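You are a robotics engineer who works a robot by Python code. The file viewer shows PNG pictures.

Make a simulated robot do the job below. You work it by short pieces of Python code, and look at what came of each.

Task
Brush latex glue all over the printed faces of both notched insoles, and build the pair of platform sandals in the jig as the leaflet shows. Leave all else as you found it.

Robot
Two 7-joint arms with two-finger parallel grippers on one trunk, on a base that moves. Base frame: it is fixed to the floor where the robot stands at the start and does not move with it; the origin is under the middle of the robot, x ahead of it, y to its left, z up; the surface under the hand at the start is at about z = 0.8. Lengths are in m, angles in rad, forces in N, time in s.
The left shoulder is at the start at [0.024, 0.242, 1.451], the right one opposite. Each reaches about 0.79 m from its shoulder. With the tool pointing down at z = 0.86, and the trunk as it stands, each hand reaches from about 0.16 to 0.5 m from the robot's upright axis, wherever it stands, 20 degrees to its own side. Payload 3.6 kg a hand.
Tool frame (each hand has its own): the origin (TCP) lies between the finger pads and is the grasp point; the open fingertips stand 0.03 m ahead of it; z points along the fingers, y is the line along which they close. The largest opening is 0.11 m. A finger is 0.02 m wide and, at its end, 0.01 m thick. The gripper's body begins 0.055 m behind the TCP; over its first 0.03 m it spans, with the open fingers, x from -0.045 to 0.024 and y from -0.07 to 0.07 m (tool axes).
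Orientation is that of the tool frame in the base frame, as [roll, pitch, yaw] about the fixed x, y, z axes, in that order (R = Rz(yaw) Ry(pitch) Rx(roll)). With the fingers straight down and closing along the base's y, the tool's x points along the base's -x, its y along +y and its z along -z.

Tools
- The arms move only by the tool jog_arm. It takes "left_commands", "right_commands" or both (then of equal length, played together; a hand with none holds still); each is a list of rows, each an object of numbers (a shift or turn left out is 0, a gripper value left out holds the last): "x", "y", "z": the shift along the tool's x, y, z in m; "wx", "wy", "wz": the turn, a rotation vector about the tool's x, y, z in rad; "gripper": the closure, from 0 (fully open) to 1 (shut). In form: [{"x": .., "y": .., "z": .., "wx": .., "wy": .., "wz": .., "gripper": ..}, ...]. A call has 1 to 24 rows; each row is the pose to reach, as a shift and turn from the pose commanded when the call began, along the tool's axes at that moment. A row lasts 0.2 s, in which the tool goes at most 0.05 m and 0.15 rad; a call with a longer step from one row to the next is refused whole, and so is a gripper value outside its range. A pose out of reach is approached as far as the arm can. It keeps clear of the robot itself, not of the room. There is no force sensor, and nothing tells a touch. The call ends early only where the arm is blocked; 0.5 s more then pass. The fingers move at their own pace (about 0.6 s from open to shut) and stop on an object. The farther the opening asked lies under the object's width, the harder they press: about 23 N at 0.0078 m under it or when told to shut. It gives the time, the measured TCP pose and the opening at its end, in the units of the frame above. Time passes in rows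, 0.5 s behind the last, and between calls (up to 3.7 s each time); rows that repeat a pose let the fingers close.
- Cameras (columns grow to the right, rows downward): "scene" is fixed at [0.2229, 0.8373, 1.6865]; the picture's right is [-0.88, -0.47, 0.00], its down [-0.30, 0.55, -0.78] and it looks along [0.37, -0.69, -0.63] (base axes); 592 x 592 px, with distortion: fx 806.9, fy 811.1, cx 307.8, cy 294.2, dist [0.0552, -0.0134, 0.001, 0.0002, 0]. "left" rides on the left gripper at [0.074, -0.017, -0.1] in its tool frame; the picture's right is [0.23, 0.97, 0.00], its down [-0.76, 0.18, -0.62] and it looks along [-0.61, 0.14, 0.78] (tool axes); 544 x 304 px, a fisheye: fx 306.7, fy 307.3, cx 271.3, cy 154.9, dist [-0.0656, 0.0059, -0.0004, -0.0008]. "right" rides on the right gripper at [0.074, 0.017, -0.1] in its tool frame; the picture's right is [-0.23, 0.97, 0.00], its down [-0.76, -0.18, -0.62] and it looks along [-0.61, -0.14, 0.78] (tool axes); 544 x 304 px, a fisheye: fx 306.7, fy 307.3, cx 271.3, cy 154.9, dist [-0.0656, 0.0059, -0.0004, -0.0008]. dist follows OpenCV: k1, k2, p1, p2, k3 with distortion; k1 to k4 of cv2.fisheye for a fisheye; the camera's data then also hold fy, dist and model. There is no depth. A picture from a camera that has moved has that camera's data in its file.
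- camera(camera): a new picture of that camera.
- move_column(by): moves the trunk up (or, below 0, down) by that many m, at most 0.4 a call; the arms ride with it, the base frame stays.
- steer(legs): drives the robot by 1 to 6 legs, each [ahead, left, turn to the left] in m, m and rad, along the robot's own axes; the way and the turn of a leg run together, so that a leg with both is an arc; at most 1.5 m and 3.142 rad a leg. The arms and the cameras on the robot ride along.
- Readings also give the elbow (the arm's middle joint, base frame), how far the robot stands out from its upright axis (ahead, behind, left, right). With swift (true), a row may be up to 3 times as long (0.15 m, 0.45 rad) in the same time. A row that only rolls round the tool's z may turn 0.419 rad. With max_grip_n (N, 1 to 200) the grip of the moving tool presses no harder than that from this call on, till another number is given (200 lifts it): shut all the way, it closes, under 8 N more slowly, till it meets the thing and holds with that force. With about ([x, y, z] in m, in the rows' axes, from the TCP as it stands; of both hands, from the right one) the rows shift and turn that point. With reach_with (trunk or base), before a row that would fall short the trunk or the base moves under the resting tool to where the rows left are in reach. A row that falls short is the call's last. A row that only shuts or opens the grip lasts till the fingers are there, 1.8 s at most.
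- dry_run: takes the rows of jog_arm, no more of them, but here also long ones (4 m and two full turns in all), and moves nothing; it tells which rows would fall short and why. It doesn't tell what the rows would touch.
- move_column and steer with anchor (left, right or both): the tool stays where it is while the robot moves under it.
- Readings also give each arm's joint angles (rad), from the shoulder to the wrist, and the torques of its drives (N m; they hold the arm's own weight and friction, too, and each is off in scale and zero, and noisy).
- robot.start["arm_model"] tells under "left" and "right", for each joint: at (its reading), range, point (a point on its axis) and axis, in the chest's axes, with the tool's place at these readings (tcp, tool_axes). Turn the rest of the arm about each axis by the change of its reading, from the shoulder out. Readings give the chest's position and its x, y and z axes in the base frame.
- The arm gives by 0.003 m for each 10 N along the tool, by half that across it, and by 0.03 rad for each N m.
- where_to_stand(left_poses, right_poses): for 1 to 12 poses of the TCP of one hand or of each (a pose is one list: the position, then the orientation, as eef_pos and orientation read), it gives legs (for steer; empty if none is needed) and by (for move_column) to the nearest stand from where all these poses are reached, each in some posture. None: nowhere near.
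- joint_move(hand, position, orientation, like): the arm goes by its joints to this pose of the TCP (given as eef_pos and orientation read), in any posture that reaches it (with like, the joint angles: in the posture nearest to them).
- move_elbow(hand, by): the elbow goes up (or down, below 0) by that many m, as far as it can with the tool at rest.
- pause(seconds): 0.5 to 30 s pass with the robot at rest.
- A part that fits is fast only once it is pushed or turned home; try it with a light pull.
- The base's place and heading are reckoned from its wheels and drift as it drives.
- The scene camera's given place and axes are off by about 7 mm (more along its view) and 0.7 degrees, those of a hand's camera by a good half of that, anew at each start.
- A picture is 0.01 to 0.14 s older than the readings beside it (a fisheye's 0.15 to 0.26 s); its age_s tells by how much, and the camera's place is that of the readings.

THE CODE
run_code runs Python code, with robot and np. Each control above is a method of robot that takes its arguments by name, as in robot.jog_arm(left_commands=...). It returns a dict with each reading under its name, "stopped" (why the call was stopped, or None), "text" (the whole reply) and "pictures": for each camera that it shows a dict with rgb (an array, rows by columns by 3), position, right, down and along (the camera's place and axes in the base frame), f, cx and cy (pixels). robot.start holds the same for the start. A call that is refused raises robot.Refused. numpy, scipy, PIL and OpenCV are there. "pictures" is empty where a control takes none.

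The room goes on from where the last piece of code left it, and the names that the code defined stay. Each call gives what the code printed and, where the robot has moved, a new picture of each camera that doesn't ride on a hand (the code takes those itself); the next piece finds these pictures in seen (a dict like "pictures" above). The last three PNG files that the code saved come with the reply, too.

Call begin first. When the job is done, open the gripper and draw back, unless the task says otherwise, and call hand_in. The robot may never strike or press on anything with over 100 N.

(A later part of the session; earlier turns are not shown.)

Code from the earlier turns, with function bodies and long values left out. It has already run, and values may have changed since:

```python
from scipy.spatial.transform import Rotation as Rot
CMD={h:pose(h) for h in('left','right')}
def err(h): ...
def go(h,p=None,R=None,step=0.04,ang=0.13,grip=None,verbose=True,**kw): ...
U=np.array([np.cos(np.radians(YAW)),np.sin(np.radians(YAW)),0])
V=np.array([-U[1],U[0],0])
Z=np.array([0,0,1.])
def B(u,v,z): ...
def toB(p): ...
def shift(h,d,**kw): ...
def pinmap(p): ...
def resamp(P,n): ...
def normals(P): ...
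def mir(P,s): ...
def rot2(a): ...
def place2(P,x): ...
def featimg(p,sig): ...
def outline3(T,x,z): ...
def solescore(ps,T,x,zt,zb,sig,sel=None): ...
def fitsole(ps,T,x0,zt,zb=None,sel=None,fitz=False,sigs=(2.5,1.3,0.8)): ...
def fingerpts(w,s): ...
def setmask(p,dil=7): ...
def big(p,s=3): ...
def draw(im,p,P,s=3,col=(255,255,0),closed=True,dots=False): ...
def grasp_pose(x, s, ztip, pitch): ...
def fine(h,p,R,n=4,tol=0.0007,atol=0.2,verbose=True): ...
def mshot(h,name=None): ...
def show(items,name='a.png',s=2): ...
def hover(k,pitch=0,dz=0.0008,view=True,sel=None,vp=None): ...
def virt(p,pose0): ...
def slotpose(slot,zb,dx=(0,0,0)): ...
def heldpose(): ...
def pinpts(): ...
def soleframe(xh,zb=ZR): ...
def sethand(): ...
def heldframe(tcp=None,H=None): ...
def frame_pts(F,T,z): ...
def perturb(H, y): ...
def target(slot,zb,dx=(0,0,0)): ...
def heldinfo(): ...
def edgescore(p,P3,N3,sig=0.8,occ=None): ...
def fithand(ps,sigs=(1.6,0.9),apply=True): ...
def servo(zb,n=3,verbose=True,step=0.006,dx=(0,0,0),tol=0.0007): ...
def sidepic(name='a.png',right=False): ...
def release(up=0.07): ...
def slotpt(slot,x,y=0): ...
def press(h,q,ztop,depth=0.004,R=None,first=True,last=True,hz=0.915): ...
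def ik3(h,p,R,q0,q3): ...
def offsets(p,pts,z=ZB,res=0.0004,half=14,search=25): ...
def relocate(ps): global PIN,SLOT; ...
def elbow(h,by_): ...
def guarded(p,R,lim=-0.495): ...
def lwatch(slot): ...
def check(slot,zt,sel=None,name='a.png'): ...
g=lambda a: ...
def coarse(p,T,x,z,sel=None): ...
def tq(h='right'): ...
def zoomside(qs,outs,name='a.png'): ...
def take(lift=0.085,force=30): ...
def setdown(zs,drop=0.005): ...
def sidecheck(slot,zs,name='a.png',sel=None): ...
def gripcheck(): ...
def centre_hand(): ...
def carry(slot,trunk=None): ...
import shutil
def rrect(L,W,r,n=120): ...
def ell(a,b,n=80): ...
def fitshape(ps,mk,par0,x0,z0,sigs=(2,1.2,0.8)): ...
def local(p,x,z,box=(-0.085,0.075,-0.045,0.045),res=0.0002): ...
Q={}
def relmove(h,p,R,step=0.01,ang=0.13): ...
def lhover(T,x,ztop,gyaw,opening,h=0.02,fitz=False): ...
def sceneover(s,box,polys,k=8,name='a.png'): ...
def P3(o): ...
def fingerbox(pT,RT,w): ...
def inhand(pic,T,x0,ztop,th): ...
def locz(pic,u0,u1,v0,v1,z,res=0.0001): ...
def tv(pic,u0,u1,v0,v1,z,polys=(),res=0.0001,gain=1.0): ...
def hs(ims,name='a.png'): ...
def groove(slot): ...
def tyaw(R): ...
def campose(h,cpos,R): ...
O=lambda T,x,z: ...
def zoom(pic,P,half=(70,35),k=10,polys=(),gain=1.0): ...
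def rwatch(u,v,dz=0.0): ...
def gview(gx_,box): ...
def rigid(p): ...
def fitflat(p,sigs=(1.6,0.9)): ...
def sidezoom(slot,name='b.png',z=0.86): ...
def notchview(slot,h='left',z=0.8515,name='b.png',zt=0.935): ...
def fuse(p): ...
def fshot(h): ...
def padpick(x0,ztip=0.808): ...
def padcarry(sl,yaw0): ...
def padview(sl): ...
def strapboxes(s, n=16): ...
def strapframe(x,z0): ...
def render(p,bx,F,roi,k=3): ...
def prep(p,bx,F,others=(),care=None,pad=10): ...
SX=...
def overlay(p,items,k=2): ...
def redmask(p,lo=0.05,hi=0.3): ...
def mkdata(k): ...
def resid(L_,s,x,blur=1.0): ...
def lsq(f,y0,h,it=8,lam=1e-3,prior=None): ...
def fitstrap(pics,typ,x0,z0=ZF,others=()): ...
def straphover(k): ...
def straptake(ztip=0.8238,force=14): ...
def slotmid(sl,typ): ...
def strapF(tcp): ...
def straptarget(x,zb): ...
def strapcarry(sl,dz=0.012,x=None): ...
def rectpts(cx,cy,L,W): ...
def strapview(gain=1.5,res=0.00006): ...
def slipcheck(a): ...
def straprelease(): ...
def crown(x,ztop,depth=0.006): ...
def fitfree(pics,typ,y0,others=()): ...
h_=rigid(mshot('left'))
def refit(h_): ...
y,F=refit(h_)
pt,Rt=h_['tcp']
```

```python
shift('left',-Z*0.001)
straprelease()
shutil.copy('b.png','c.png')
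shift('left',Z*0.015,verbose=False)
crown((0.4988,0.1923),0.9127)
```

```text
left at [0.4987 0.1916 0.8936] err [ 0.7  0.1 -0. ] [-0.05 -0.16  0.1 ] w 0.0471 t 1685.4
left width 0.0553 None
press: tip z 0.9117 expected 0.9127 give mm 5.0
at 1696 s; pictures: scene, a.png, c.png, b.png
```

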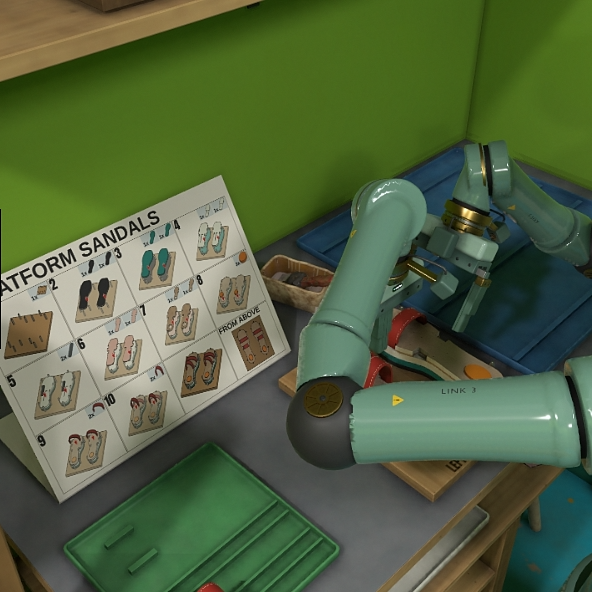

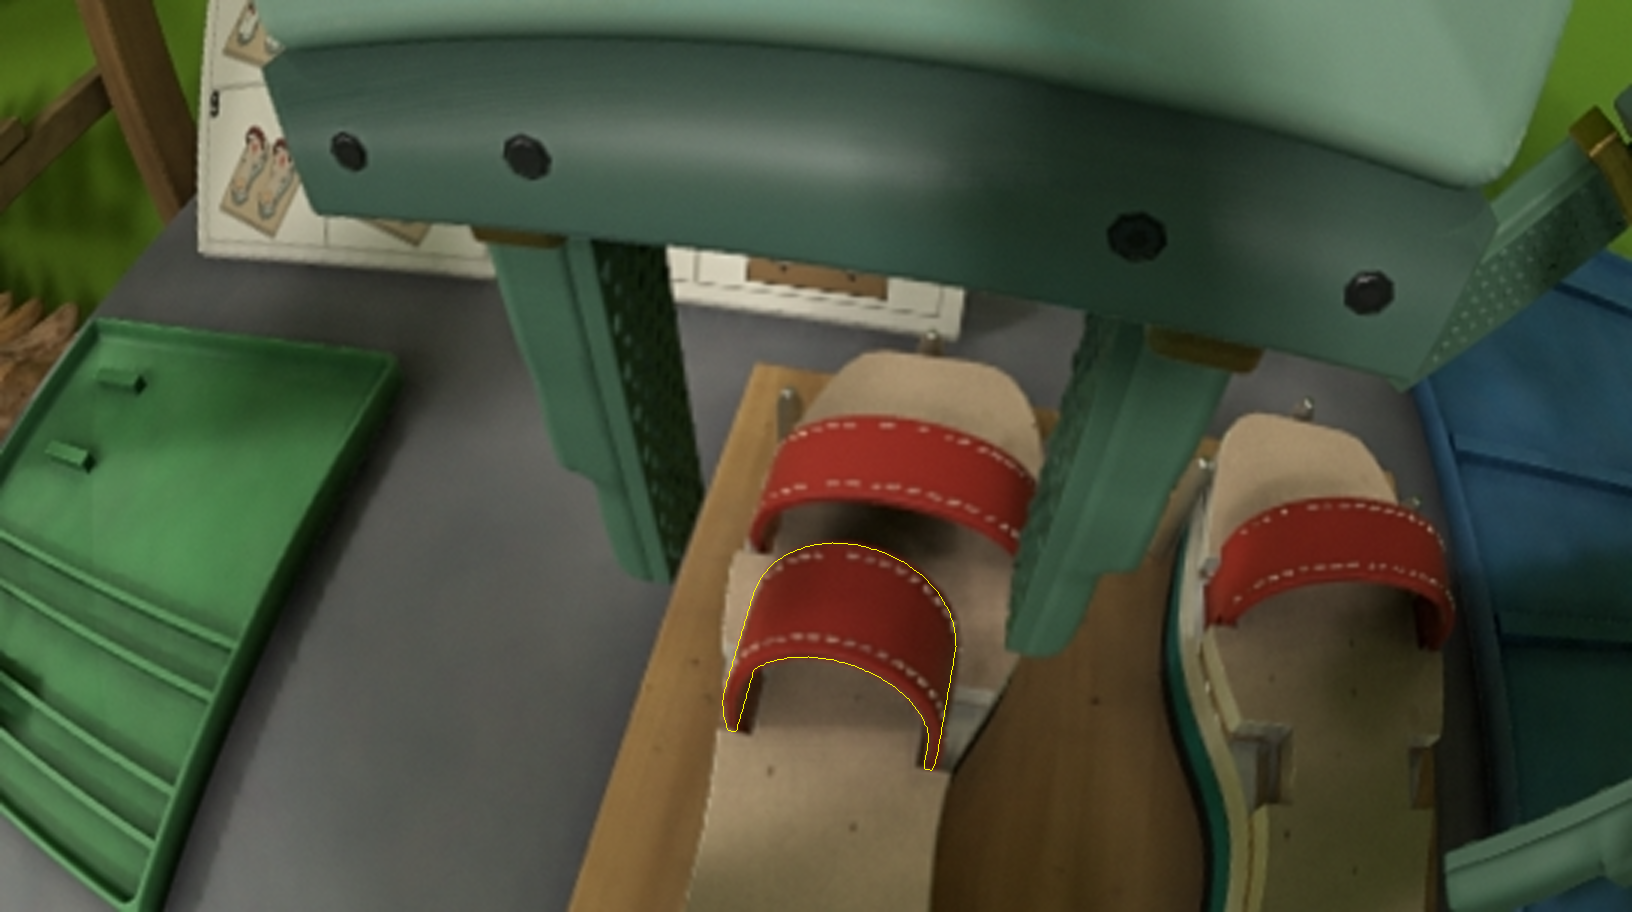

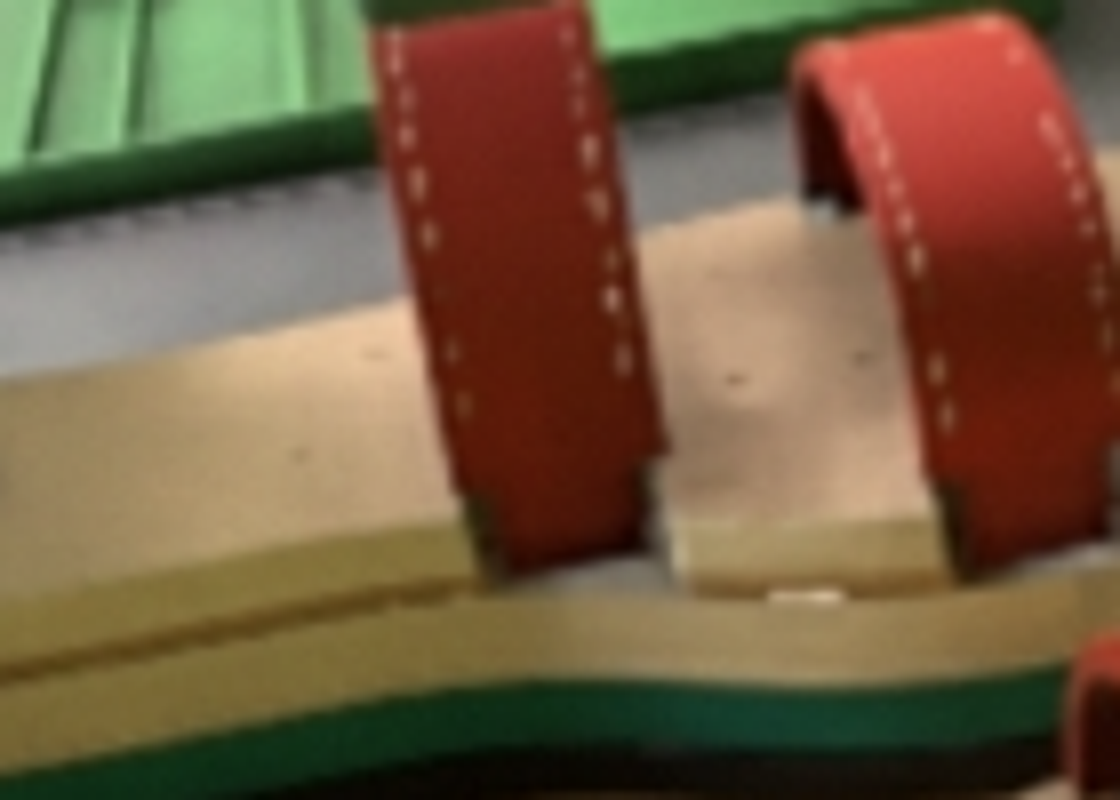

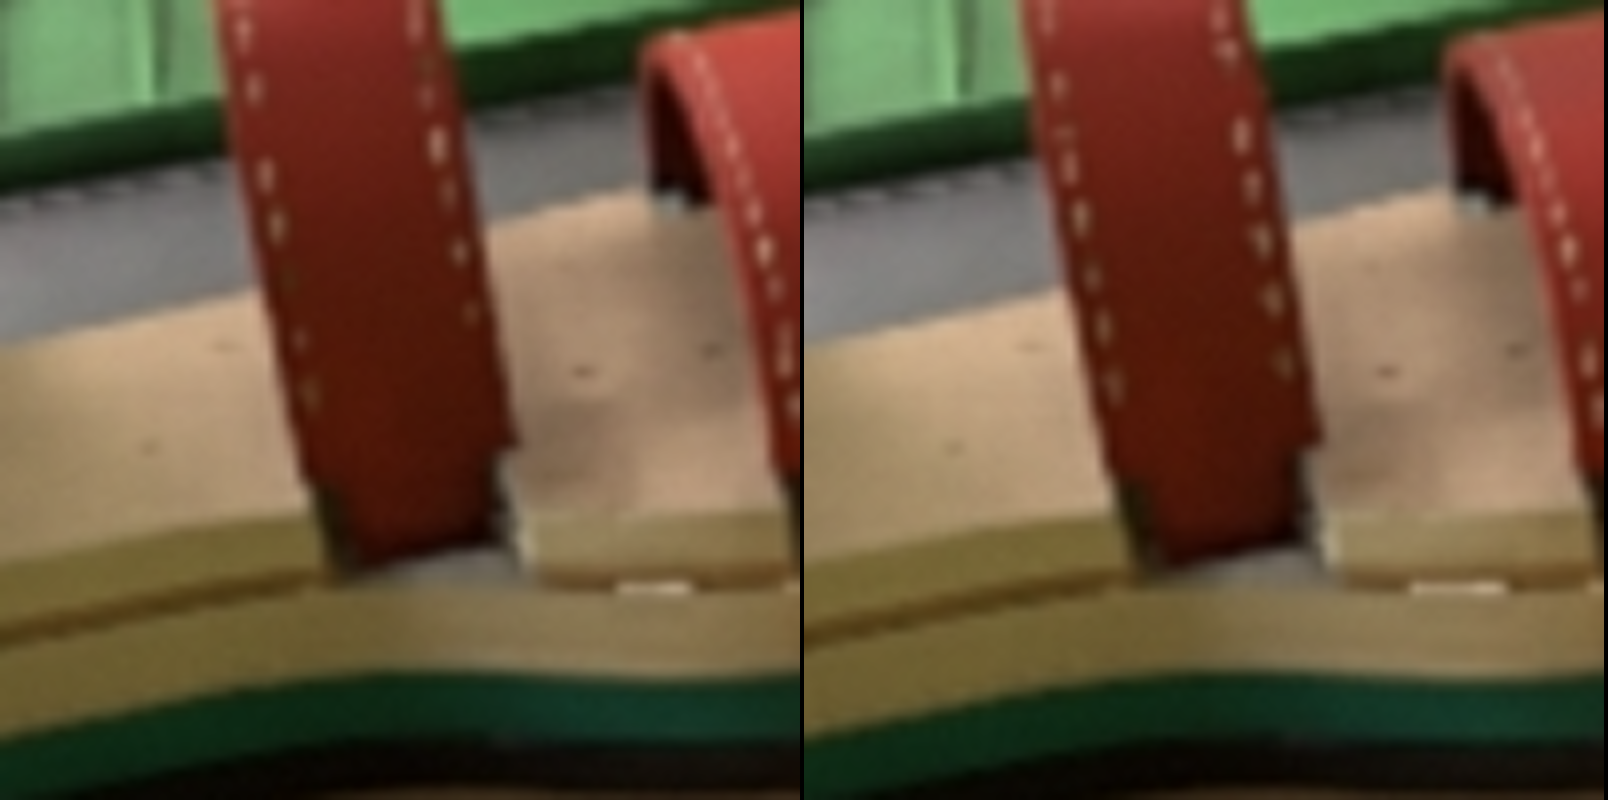

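```python
go('left',B(0.50,0.20,0.995),verbose=False); go('left',B(0.48,0.30,0.985),verbose=False)
del SX['n1']
straphover('n2')
print(Q['x'])
```

```text
left width 0.0582 None
left fine [0.4141 0.5708 0.8769] [-0.6  0.3 -1.1] [ 0.26  0.   -0.05] 2
fit [0.4137 0.5695 1.2608] 119.21900177001953 before [np.float64(0.4147572197978523), np.float64(0.5704539683241834), np.float64(0.9513425076135292)]
[0.4142 0.57   1.1061]
at 1704 s; pictures: scene, a.png
```

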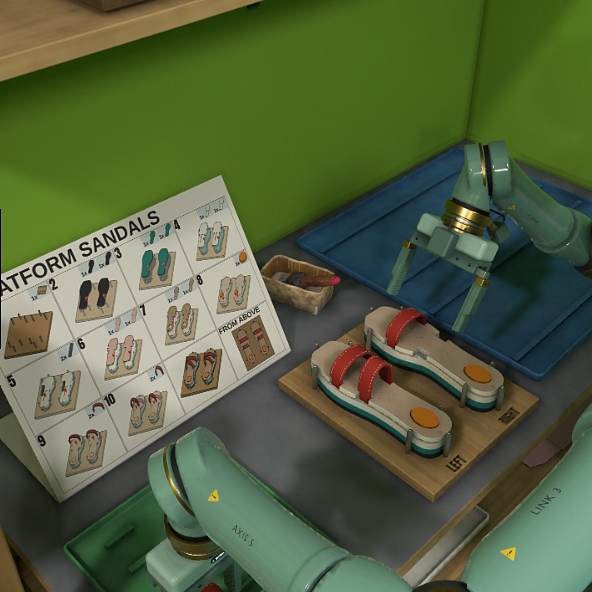

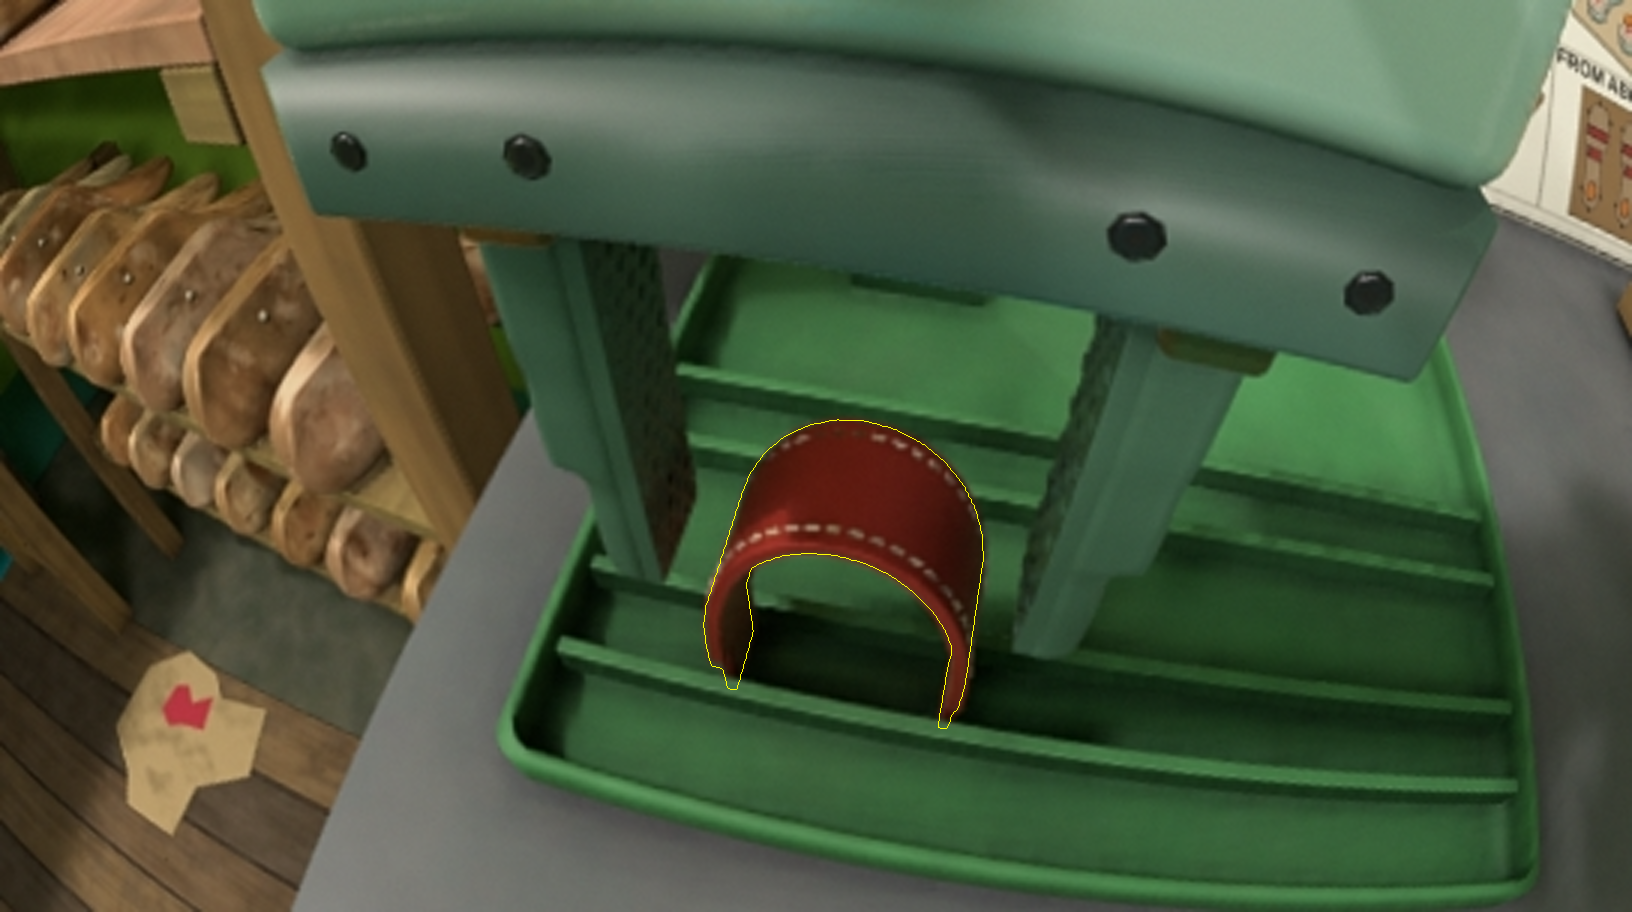

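```python
Q['x'][2]=0.6
straptake(ztip=0.8228,force=22)
```

```text
left fine [0.4134 0.5702 0.852 ] [-0.9  0.3 -0.8] [ 0.21 -0.23 -0.09] 2
left width 0.0475 None
fit [0.4133 0.5696 1.1235] 86.08938598632812 in hand [ 0.4 -0.2 48.5] [ 0.61  0.11 -0.03]
width 0.0475
at 1710 s; pictures: scene, a.png
```

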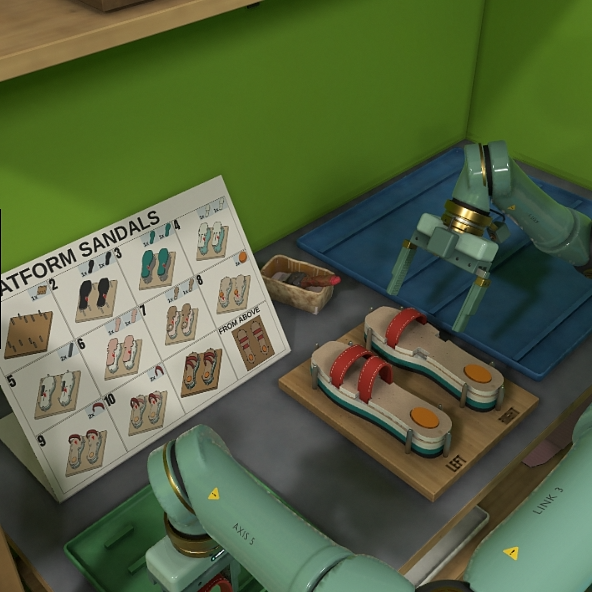

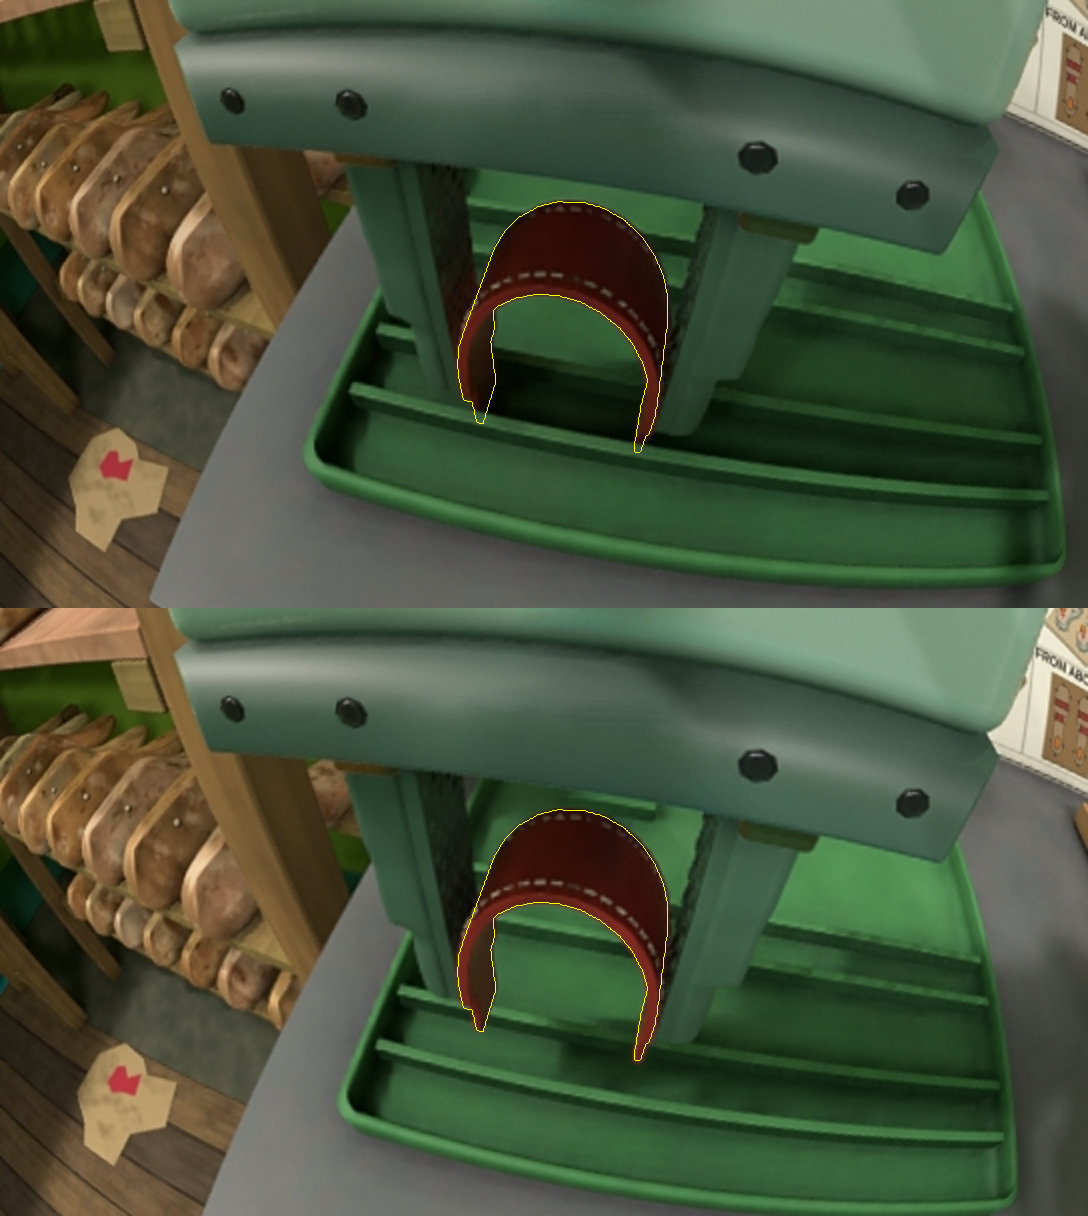

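```python
h_=rigid(mshot('left')); y,F=refit(h_); Q['g']=h_
pt,Rt=h_['tcp']
print('old H',np.round(Q['H'][0]*1000,2),'free',np.round(Rt.inv().apply(F[0]-pt)*1000,2))
print(np.round((Rot.from_euler('y',180,degrees=True).inv()*Rt.inv()*F[1]).as_euler('ZYX',degrees=True),2))
print(slotmid('R','narrow'),slotmid('L','narrow'))
```

```text
free fit change mm/deg [-1.22  0.2  -0.16 -0.63  1.13  0.5 ] 41.22382354736328
old H [ 0.41 -0.19 48.5 ] free [ 1.63  0.02 48.66]
[-0.02  1.24  0.46]
[ 0.497   0.0601 -0.55  ] [ 0.4987  0.1922 -1.07  ]
at 1711 s; pictures: scene
```

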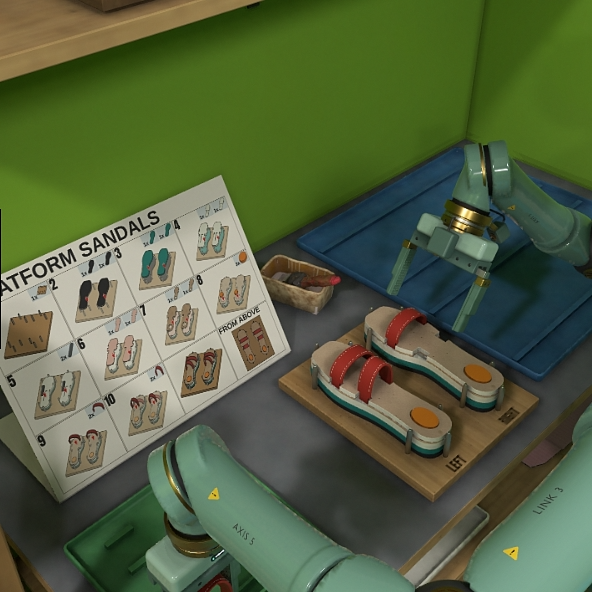

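```python
Q['H']=(Rt.inv().apply(F[0]-pt)+[-0.0005,0,0],Q['H'][1])
strapcarry('R',dz=0.025,x=slotmid('R','narrow')+[0,0.0008,0])
strapview()
```

```text
target [ 0.497   0.0609 -0.55  ]
left fine [0.4981 0.0621 0.9174] [ 0.1  1.3 -0.3] [ 0.11 -0.12 -0.16] 3
strap [0.4972 0.0623 0.8687] [-0.71 -0.12  0.11] cam [0.4168 0.0499 1.0226] cmd err [ 0.3  1.3 -0.3] w 0.0475
at 1724 s; pictures: scene, a.png, b.png
```

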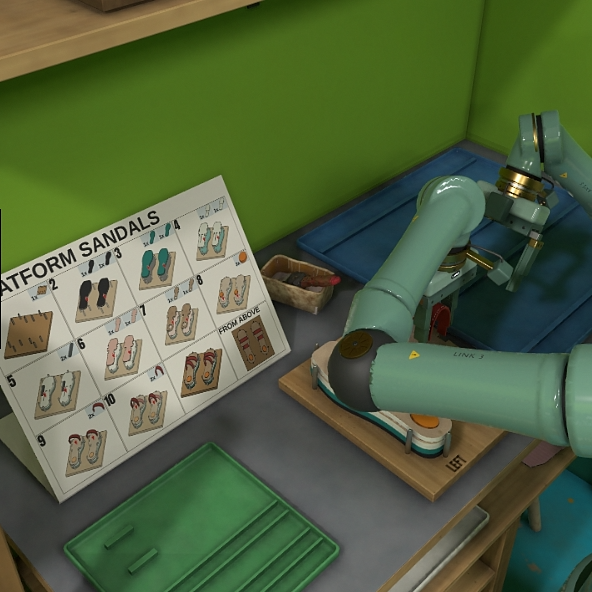

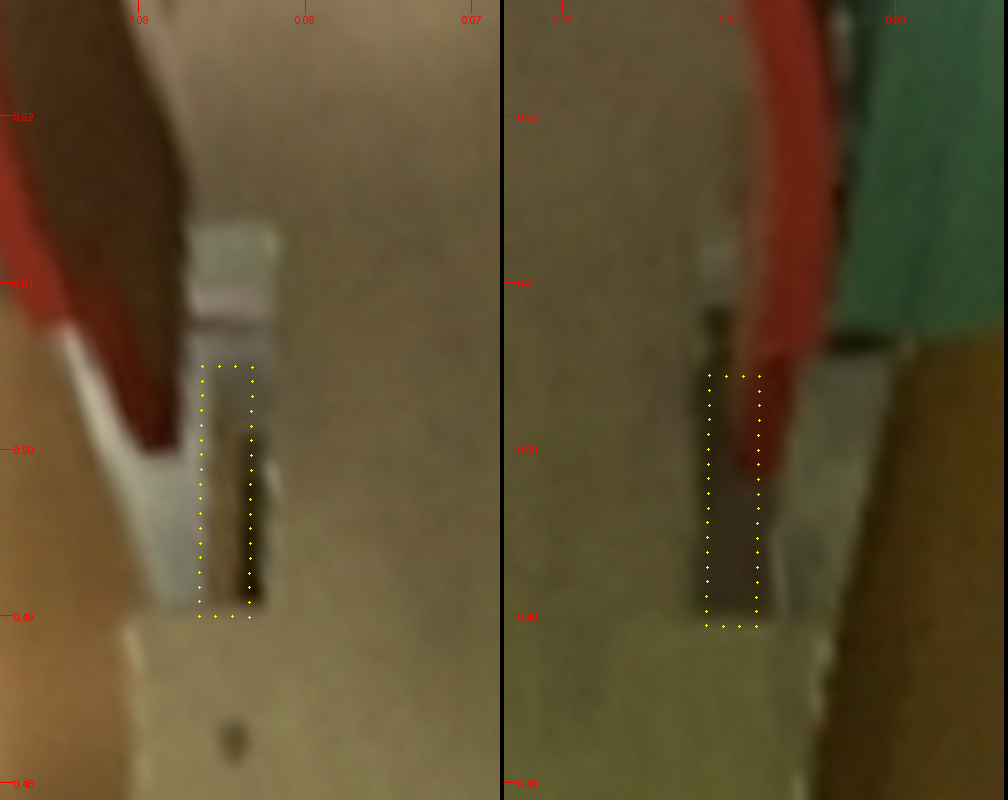

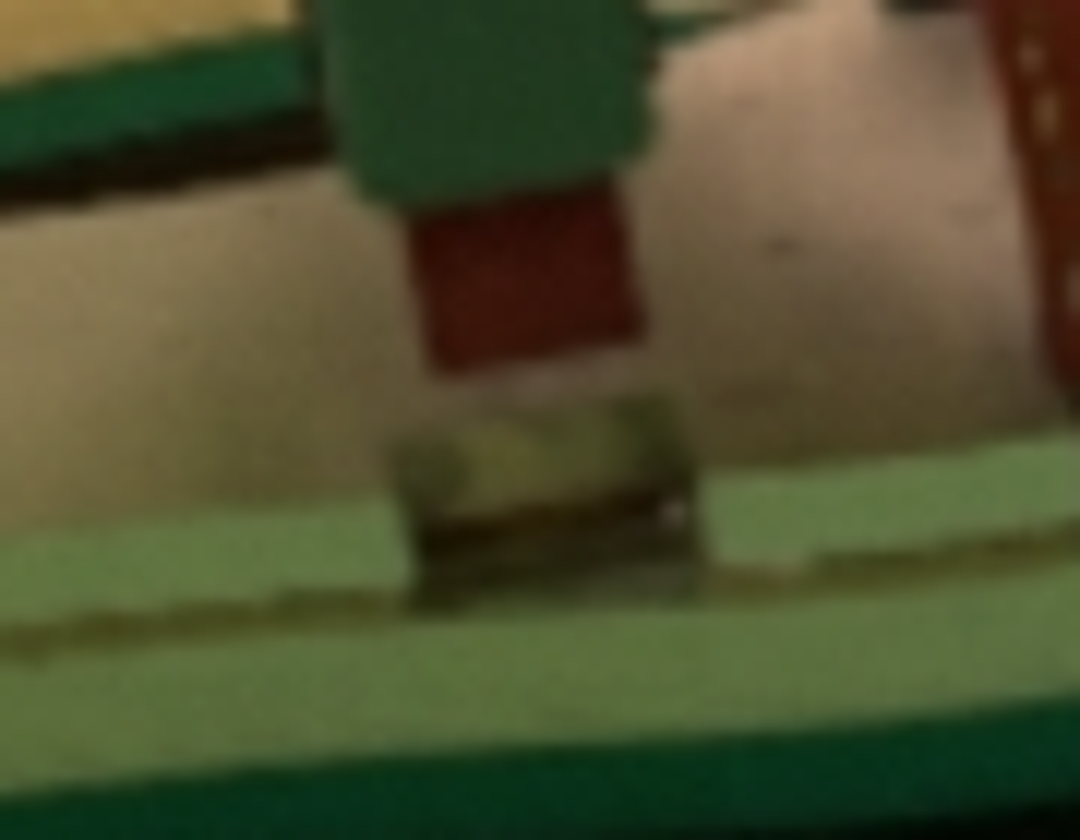

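```python
shift('left',V*-0.0008,verbose=False)
shift('left',Z*-0.005,step=0.003,verbose=False)
strapview(gain=1.9)
```

```text
strap [0.4958 0.0598 0.8634] [-0.71 -0.12  0.11] cam [0.4154 0.0474 1.0173] cmd err [-1.  -0.2 -0.6] w 0.0475
at 1726 s; pictures: scene, a.png, b.png
```

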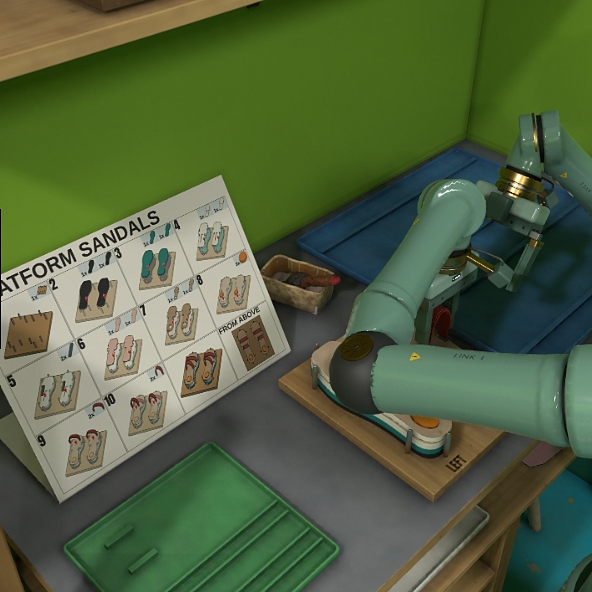

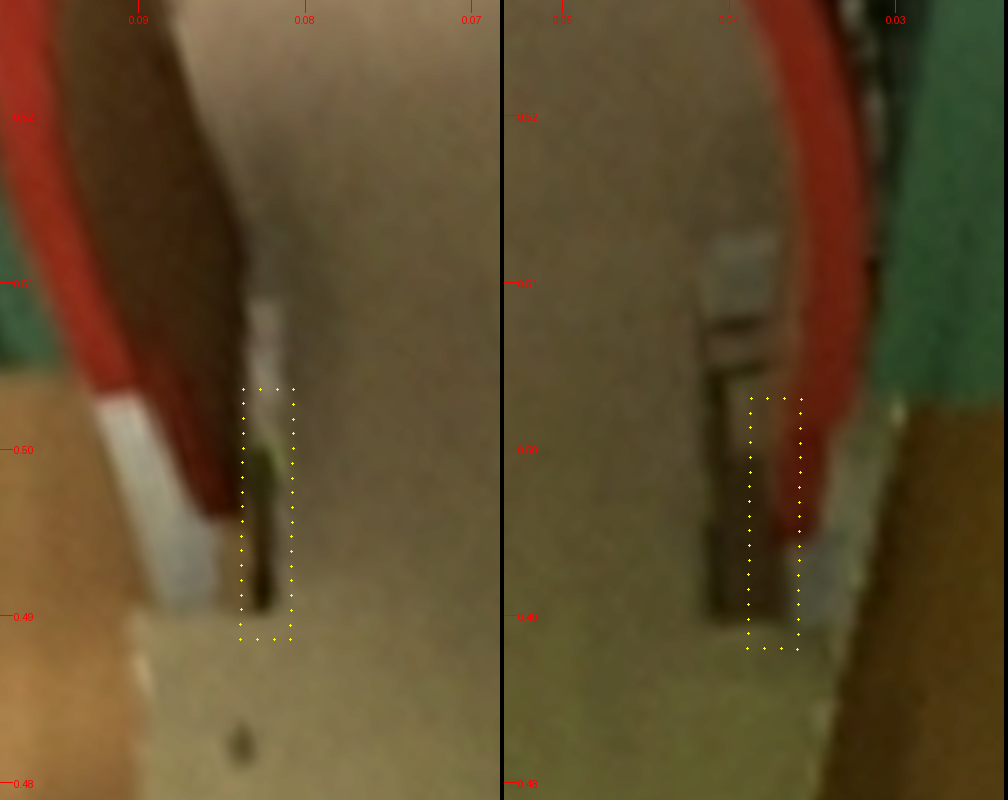

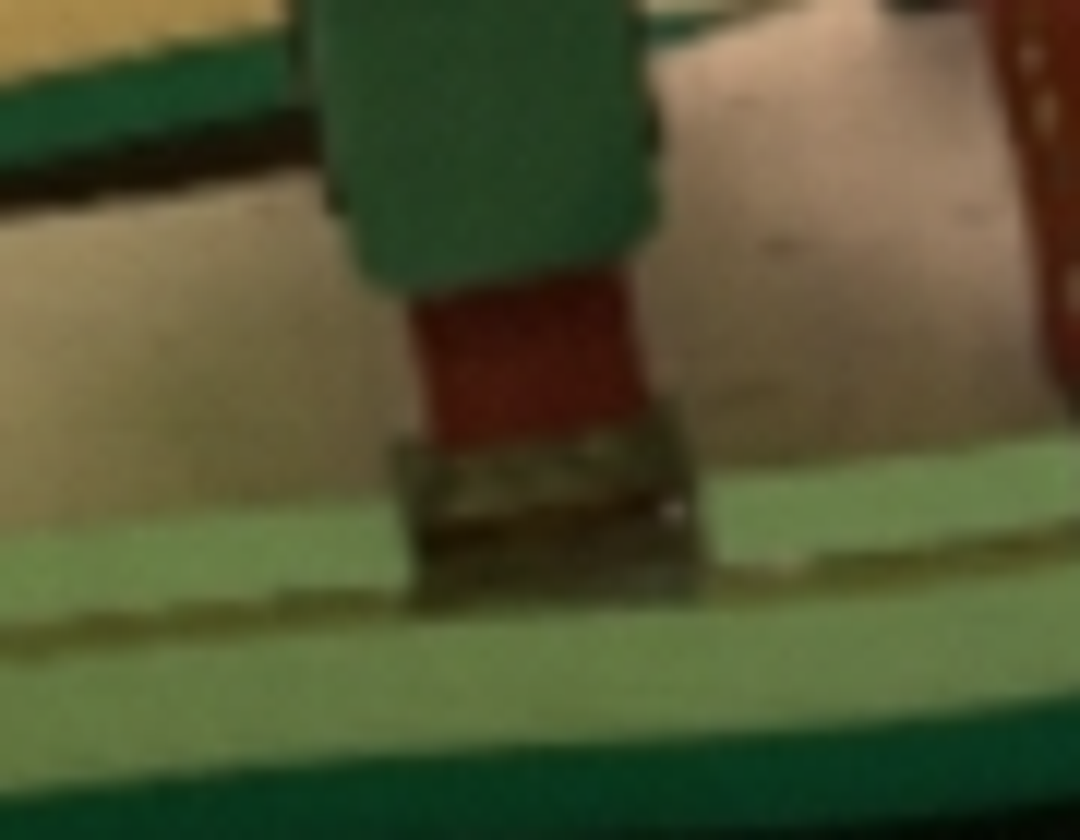

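```python
shift('left',V*0.0011+U*0.0001,verbose=False)
shift('left',Z*-0.004,step=0.002,verbose=False)
strapview(gain=1.9)
```

```text
strap [0.4979 0.0606 0.8601] [-0.71 -0.12  0.11] cam [0.4175 0.0482 1.014 ] cmd err [ 0.9 -0.6  0.1] w 0.0475
at 1729 s; pictures: scene, a.png, b.png
```

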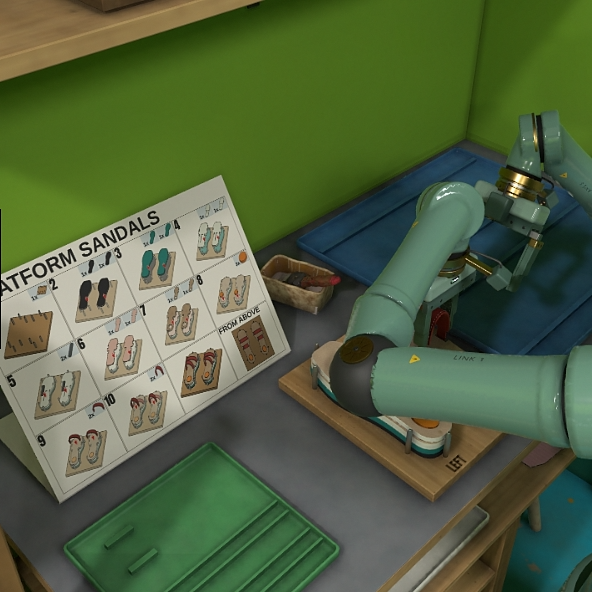

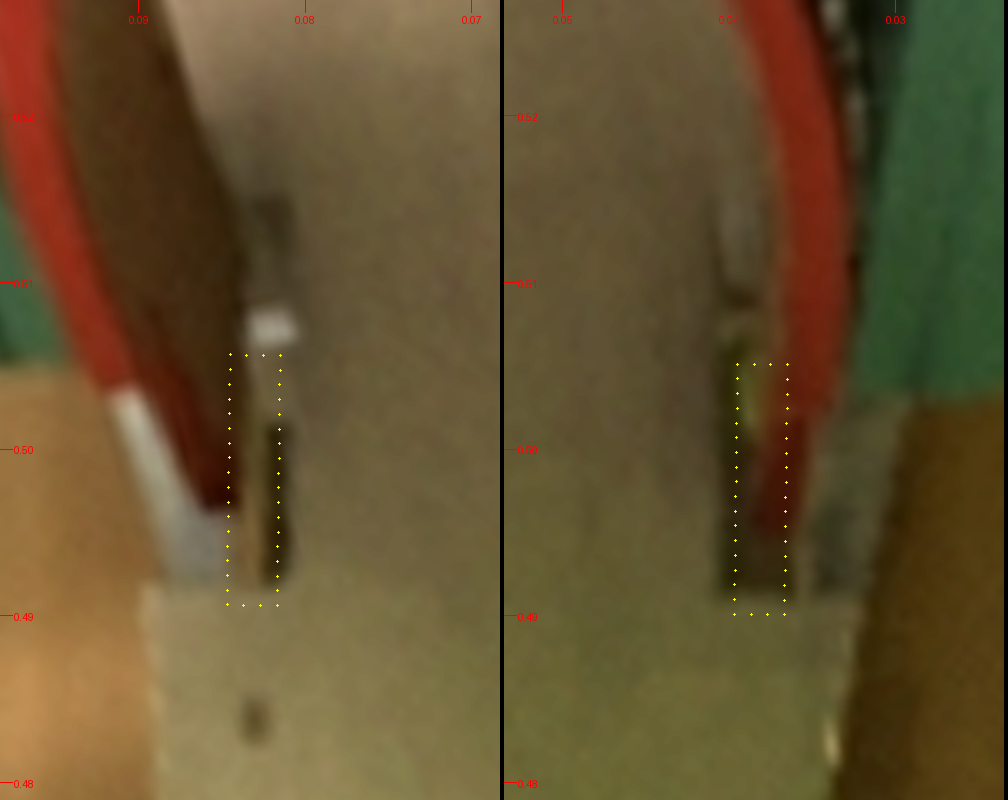

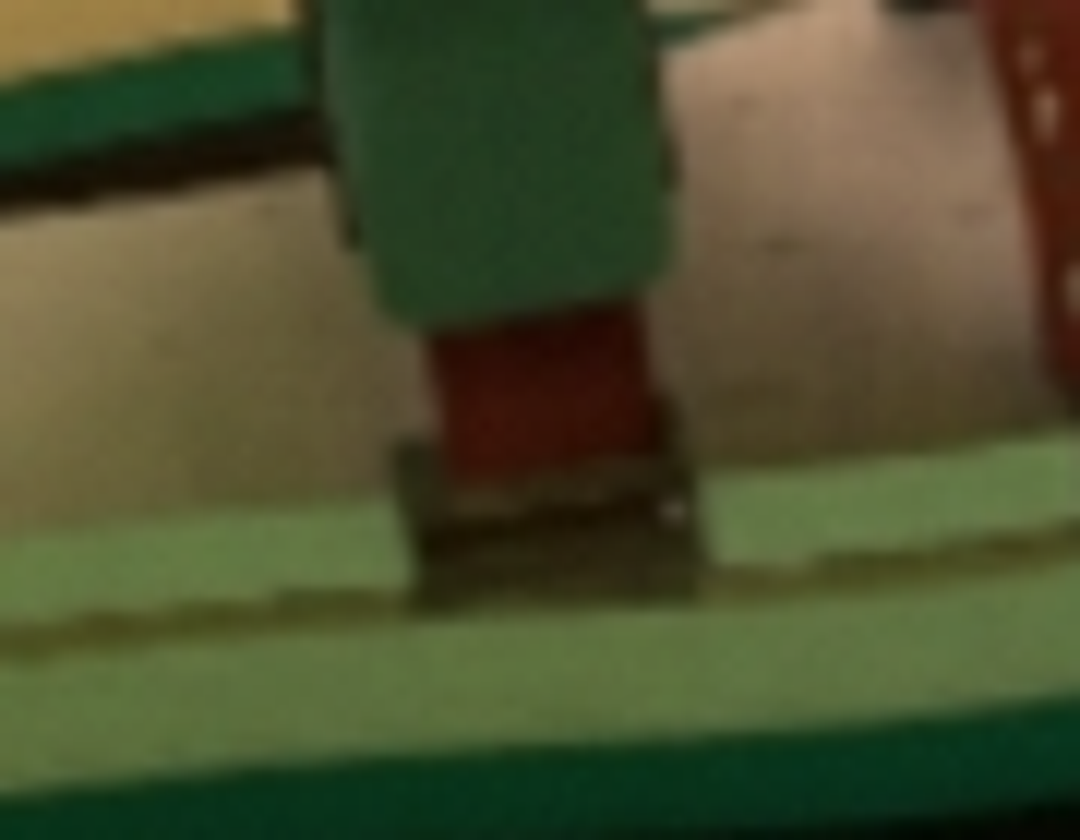

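```python
shift('left',V*-0.0004+U*-0.0006,verbose=False)
shift('left',Z*-0.006,step=0.002,verbose=False)
strapview(gain=2.0)
```

```text
strap [0.4949 0.0614 0.8542] [-0.71 -0.12  0.11] cam [0.4145 0.0491 1.0081] cmd err [-1.4  0.7  0.1] w 0.0475
at 1731 s; pictures: scene, a.png, b.png
```

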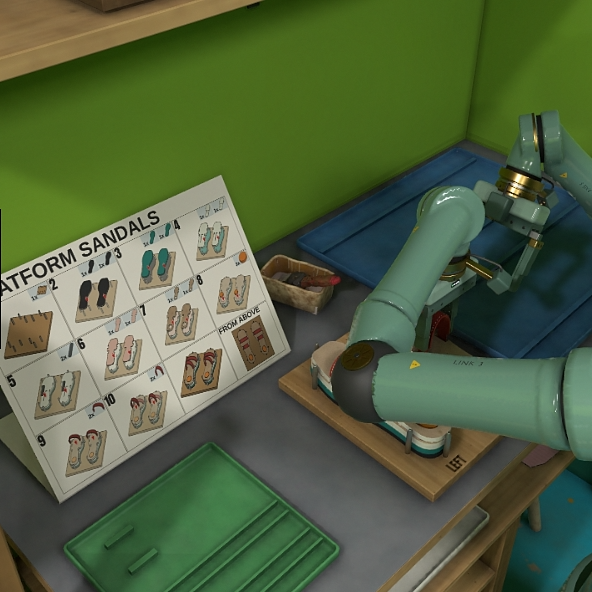

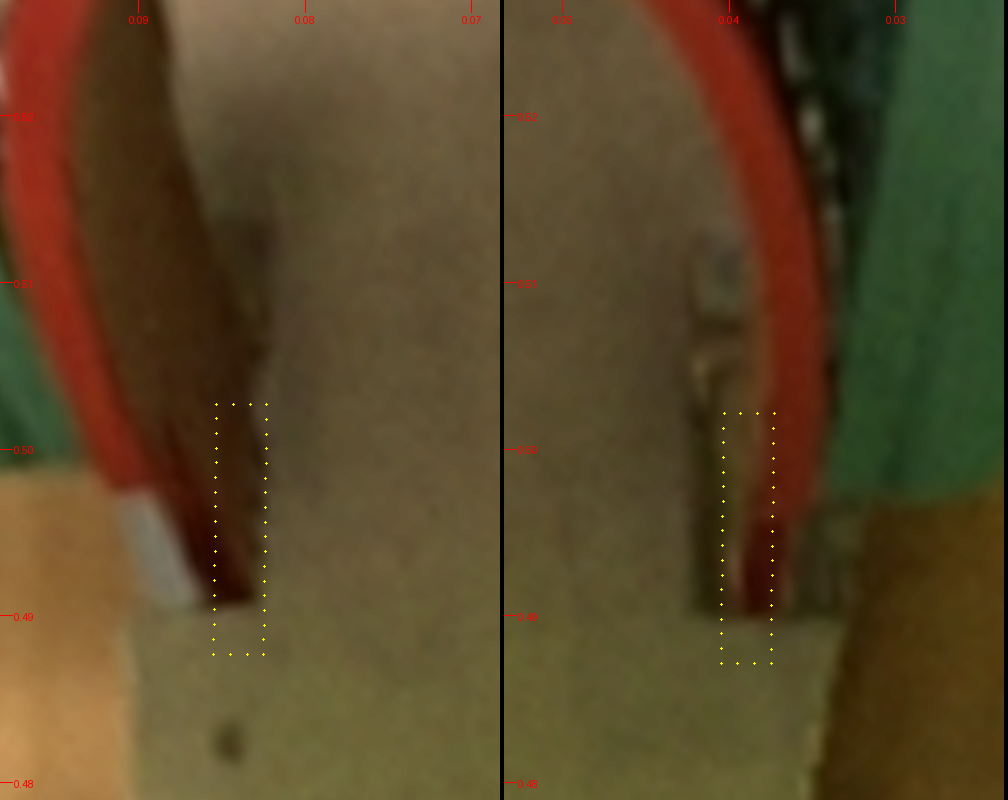

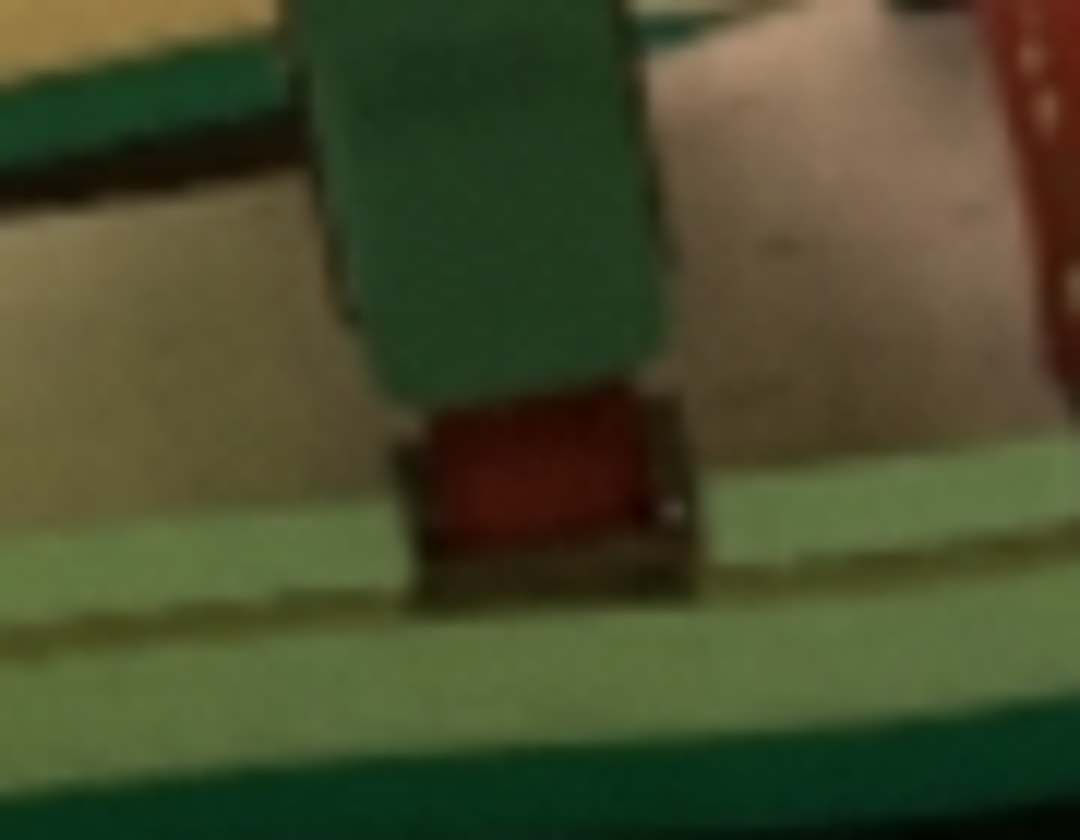

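```python
shift('left',V*0.0002+U*0.0003,verbose=False)
for i in range(4):
    shift('left',Z*-0.0021,step=0.0021,verbose=False)
    print(np.round(toB(err('left')[0])*1000,1))
strapview(gain=2.0)
slipcheck(Q['a'])
print(toB(CMD['left'][0]))
```

```text
[ 0.3  0.  -0.6]
[ 0.3 -0.6 -0.1]
[ 1.2  0.7 -1.2]
[ 0.8 -0.6  0.1]
strap [0.4974 0.0605 0.8455] [-0.71 -0.    0.23] cam [0.4173 0.0478 0.9995] cmd err [ 0.9 -0.6 -0.1] w 0.0475
stitch shift px 0.06 0.68 0.8
[0.4976 0.0609 0.8943]
at 1734 s; pictures: scene, a.png, b.png
```

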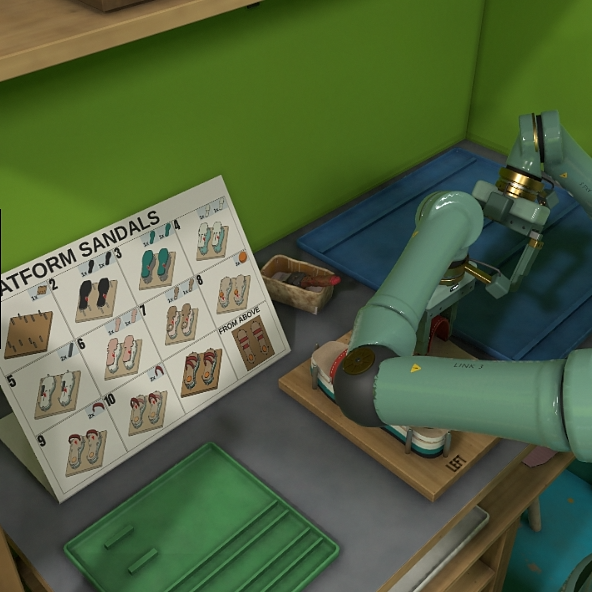

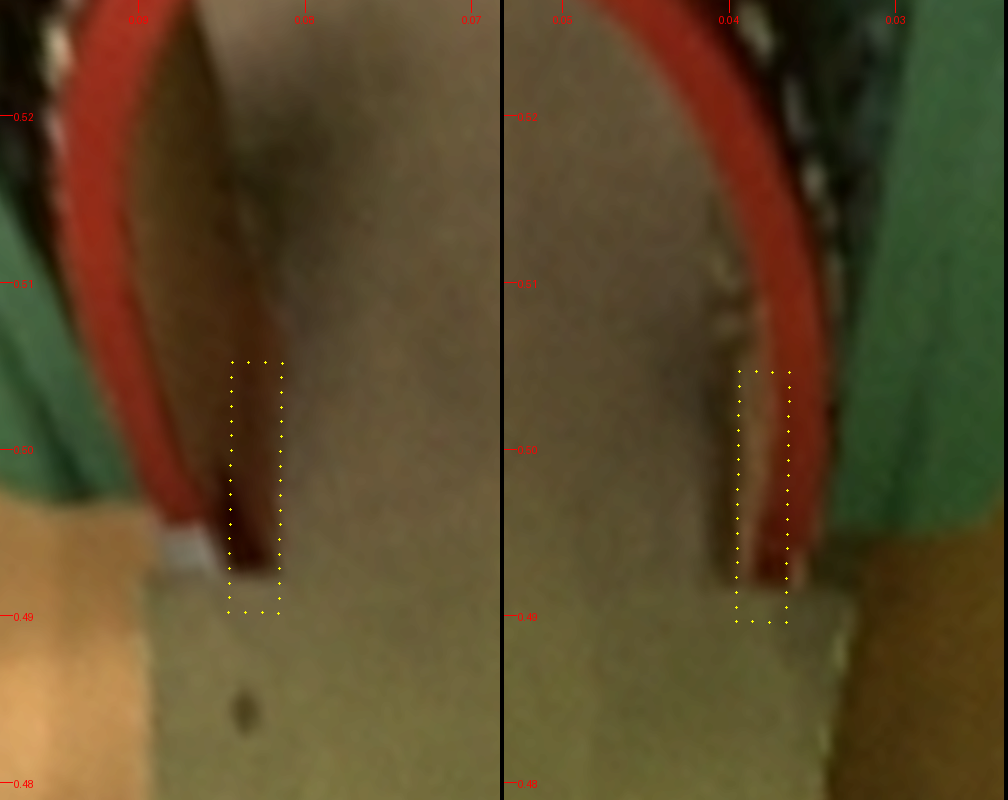

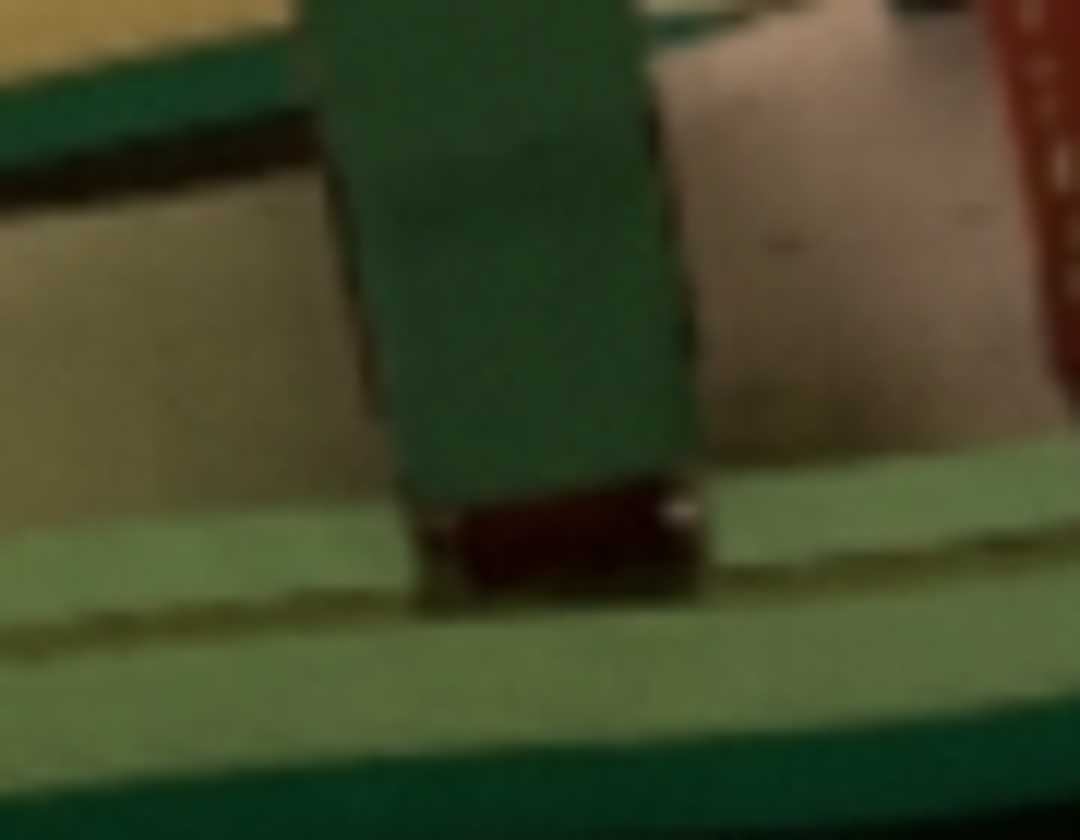

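```python
shift('left',Z*-0.0008,verbose=False)
straprelease()
```

```text
left width 0.0557 None
at 1738 s; pictures: scene, b.png, a.png
```

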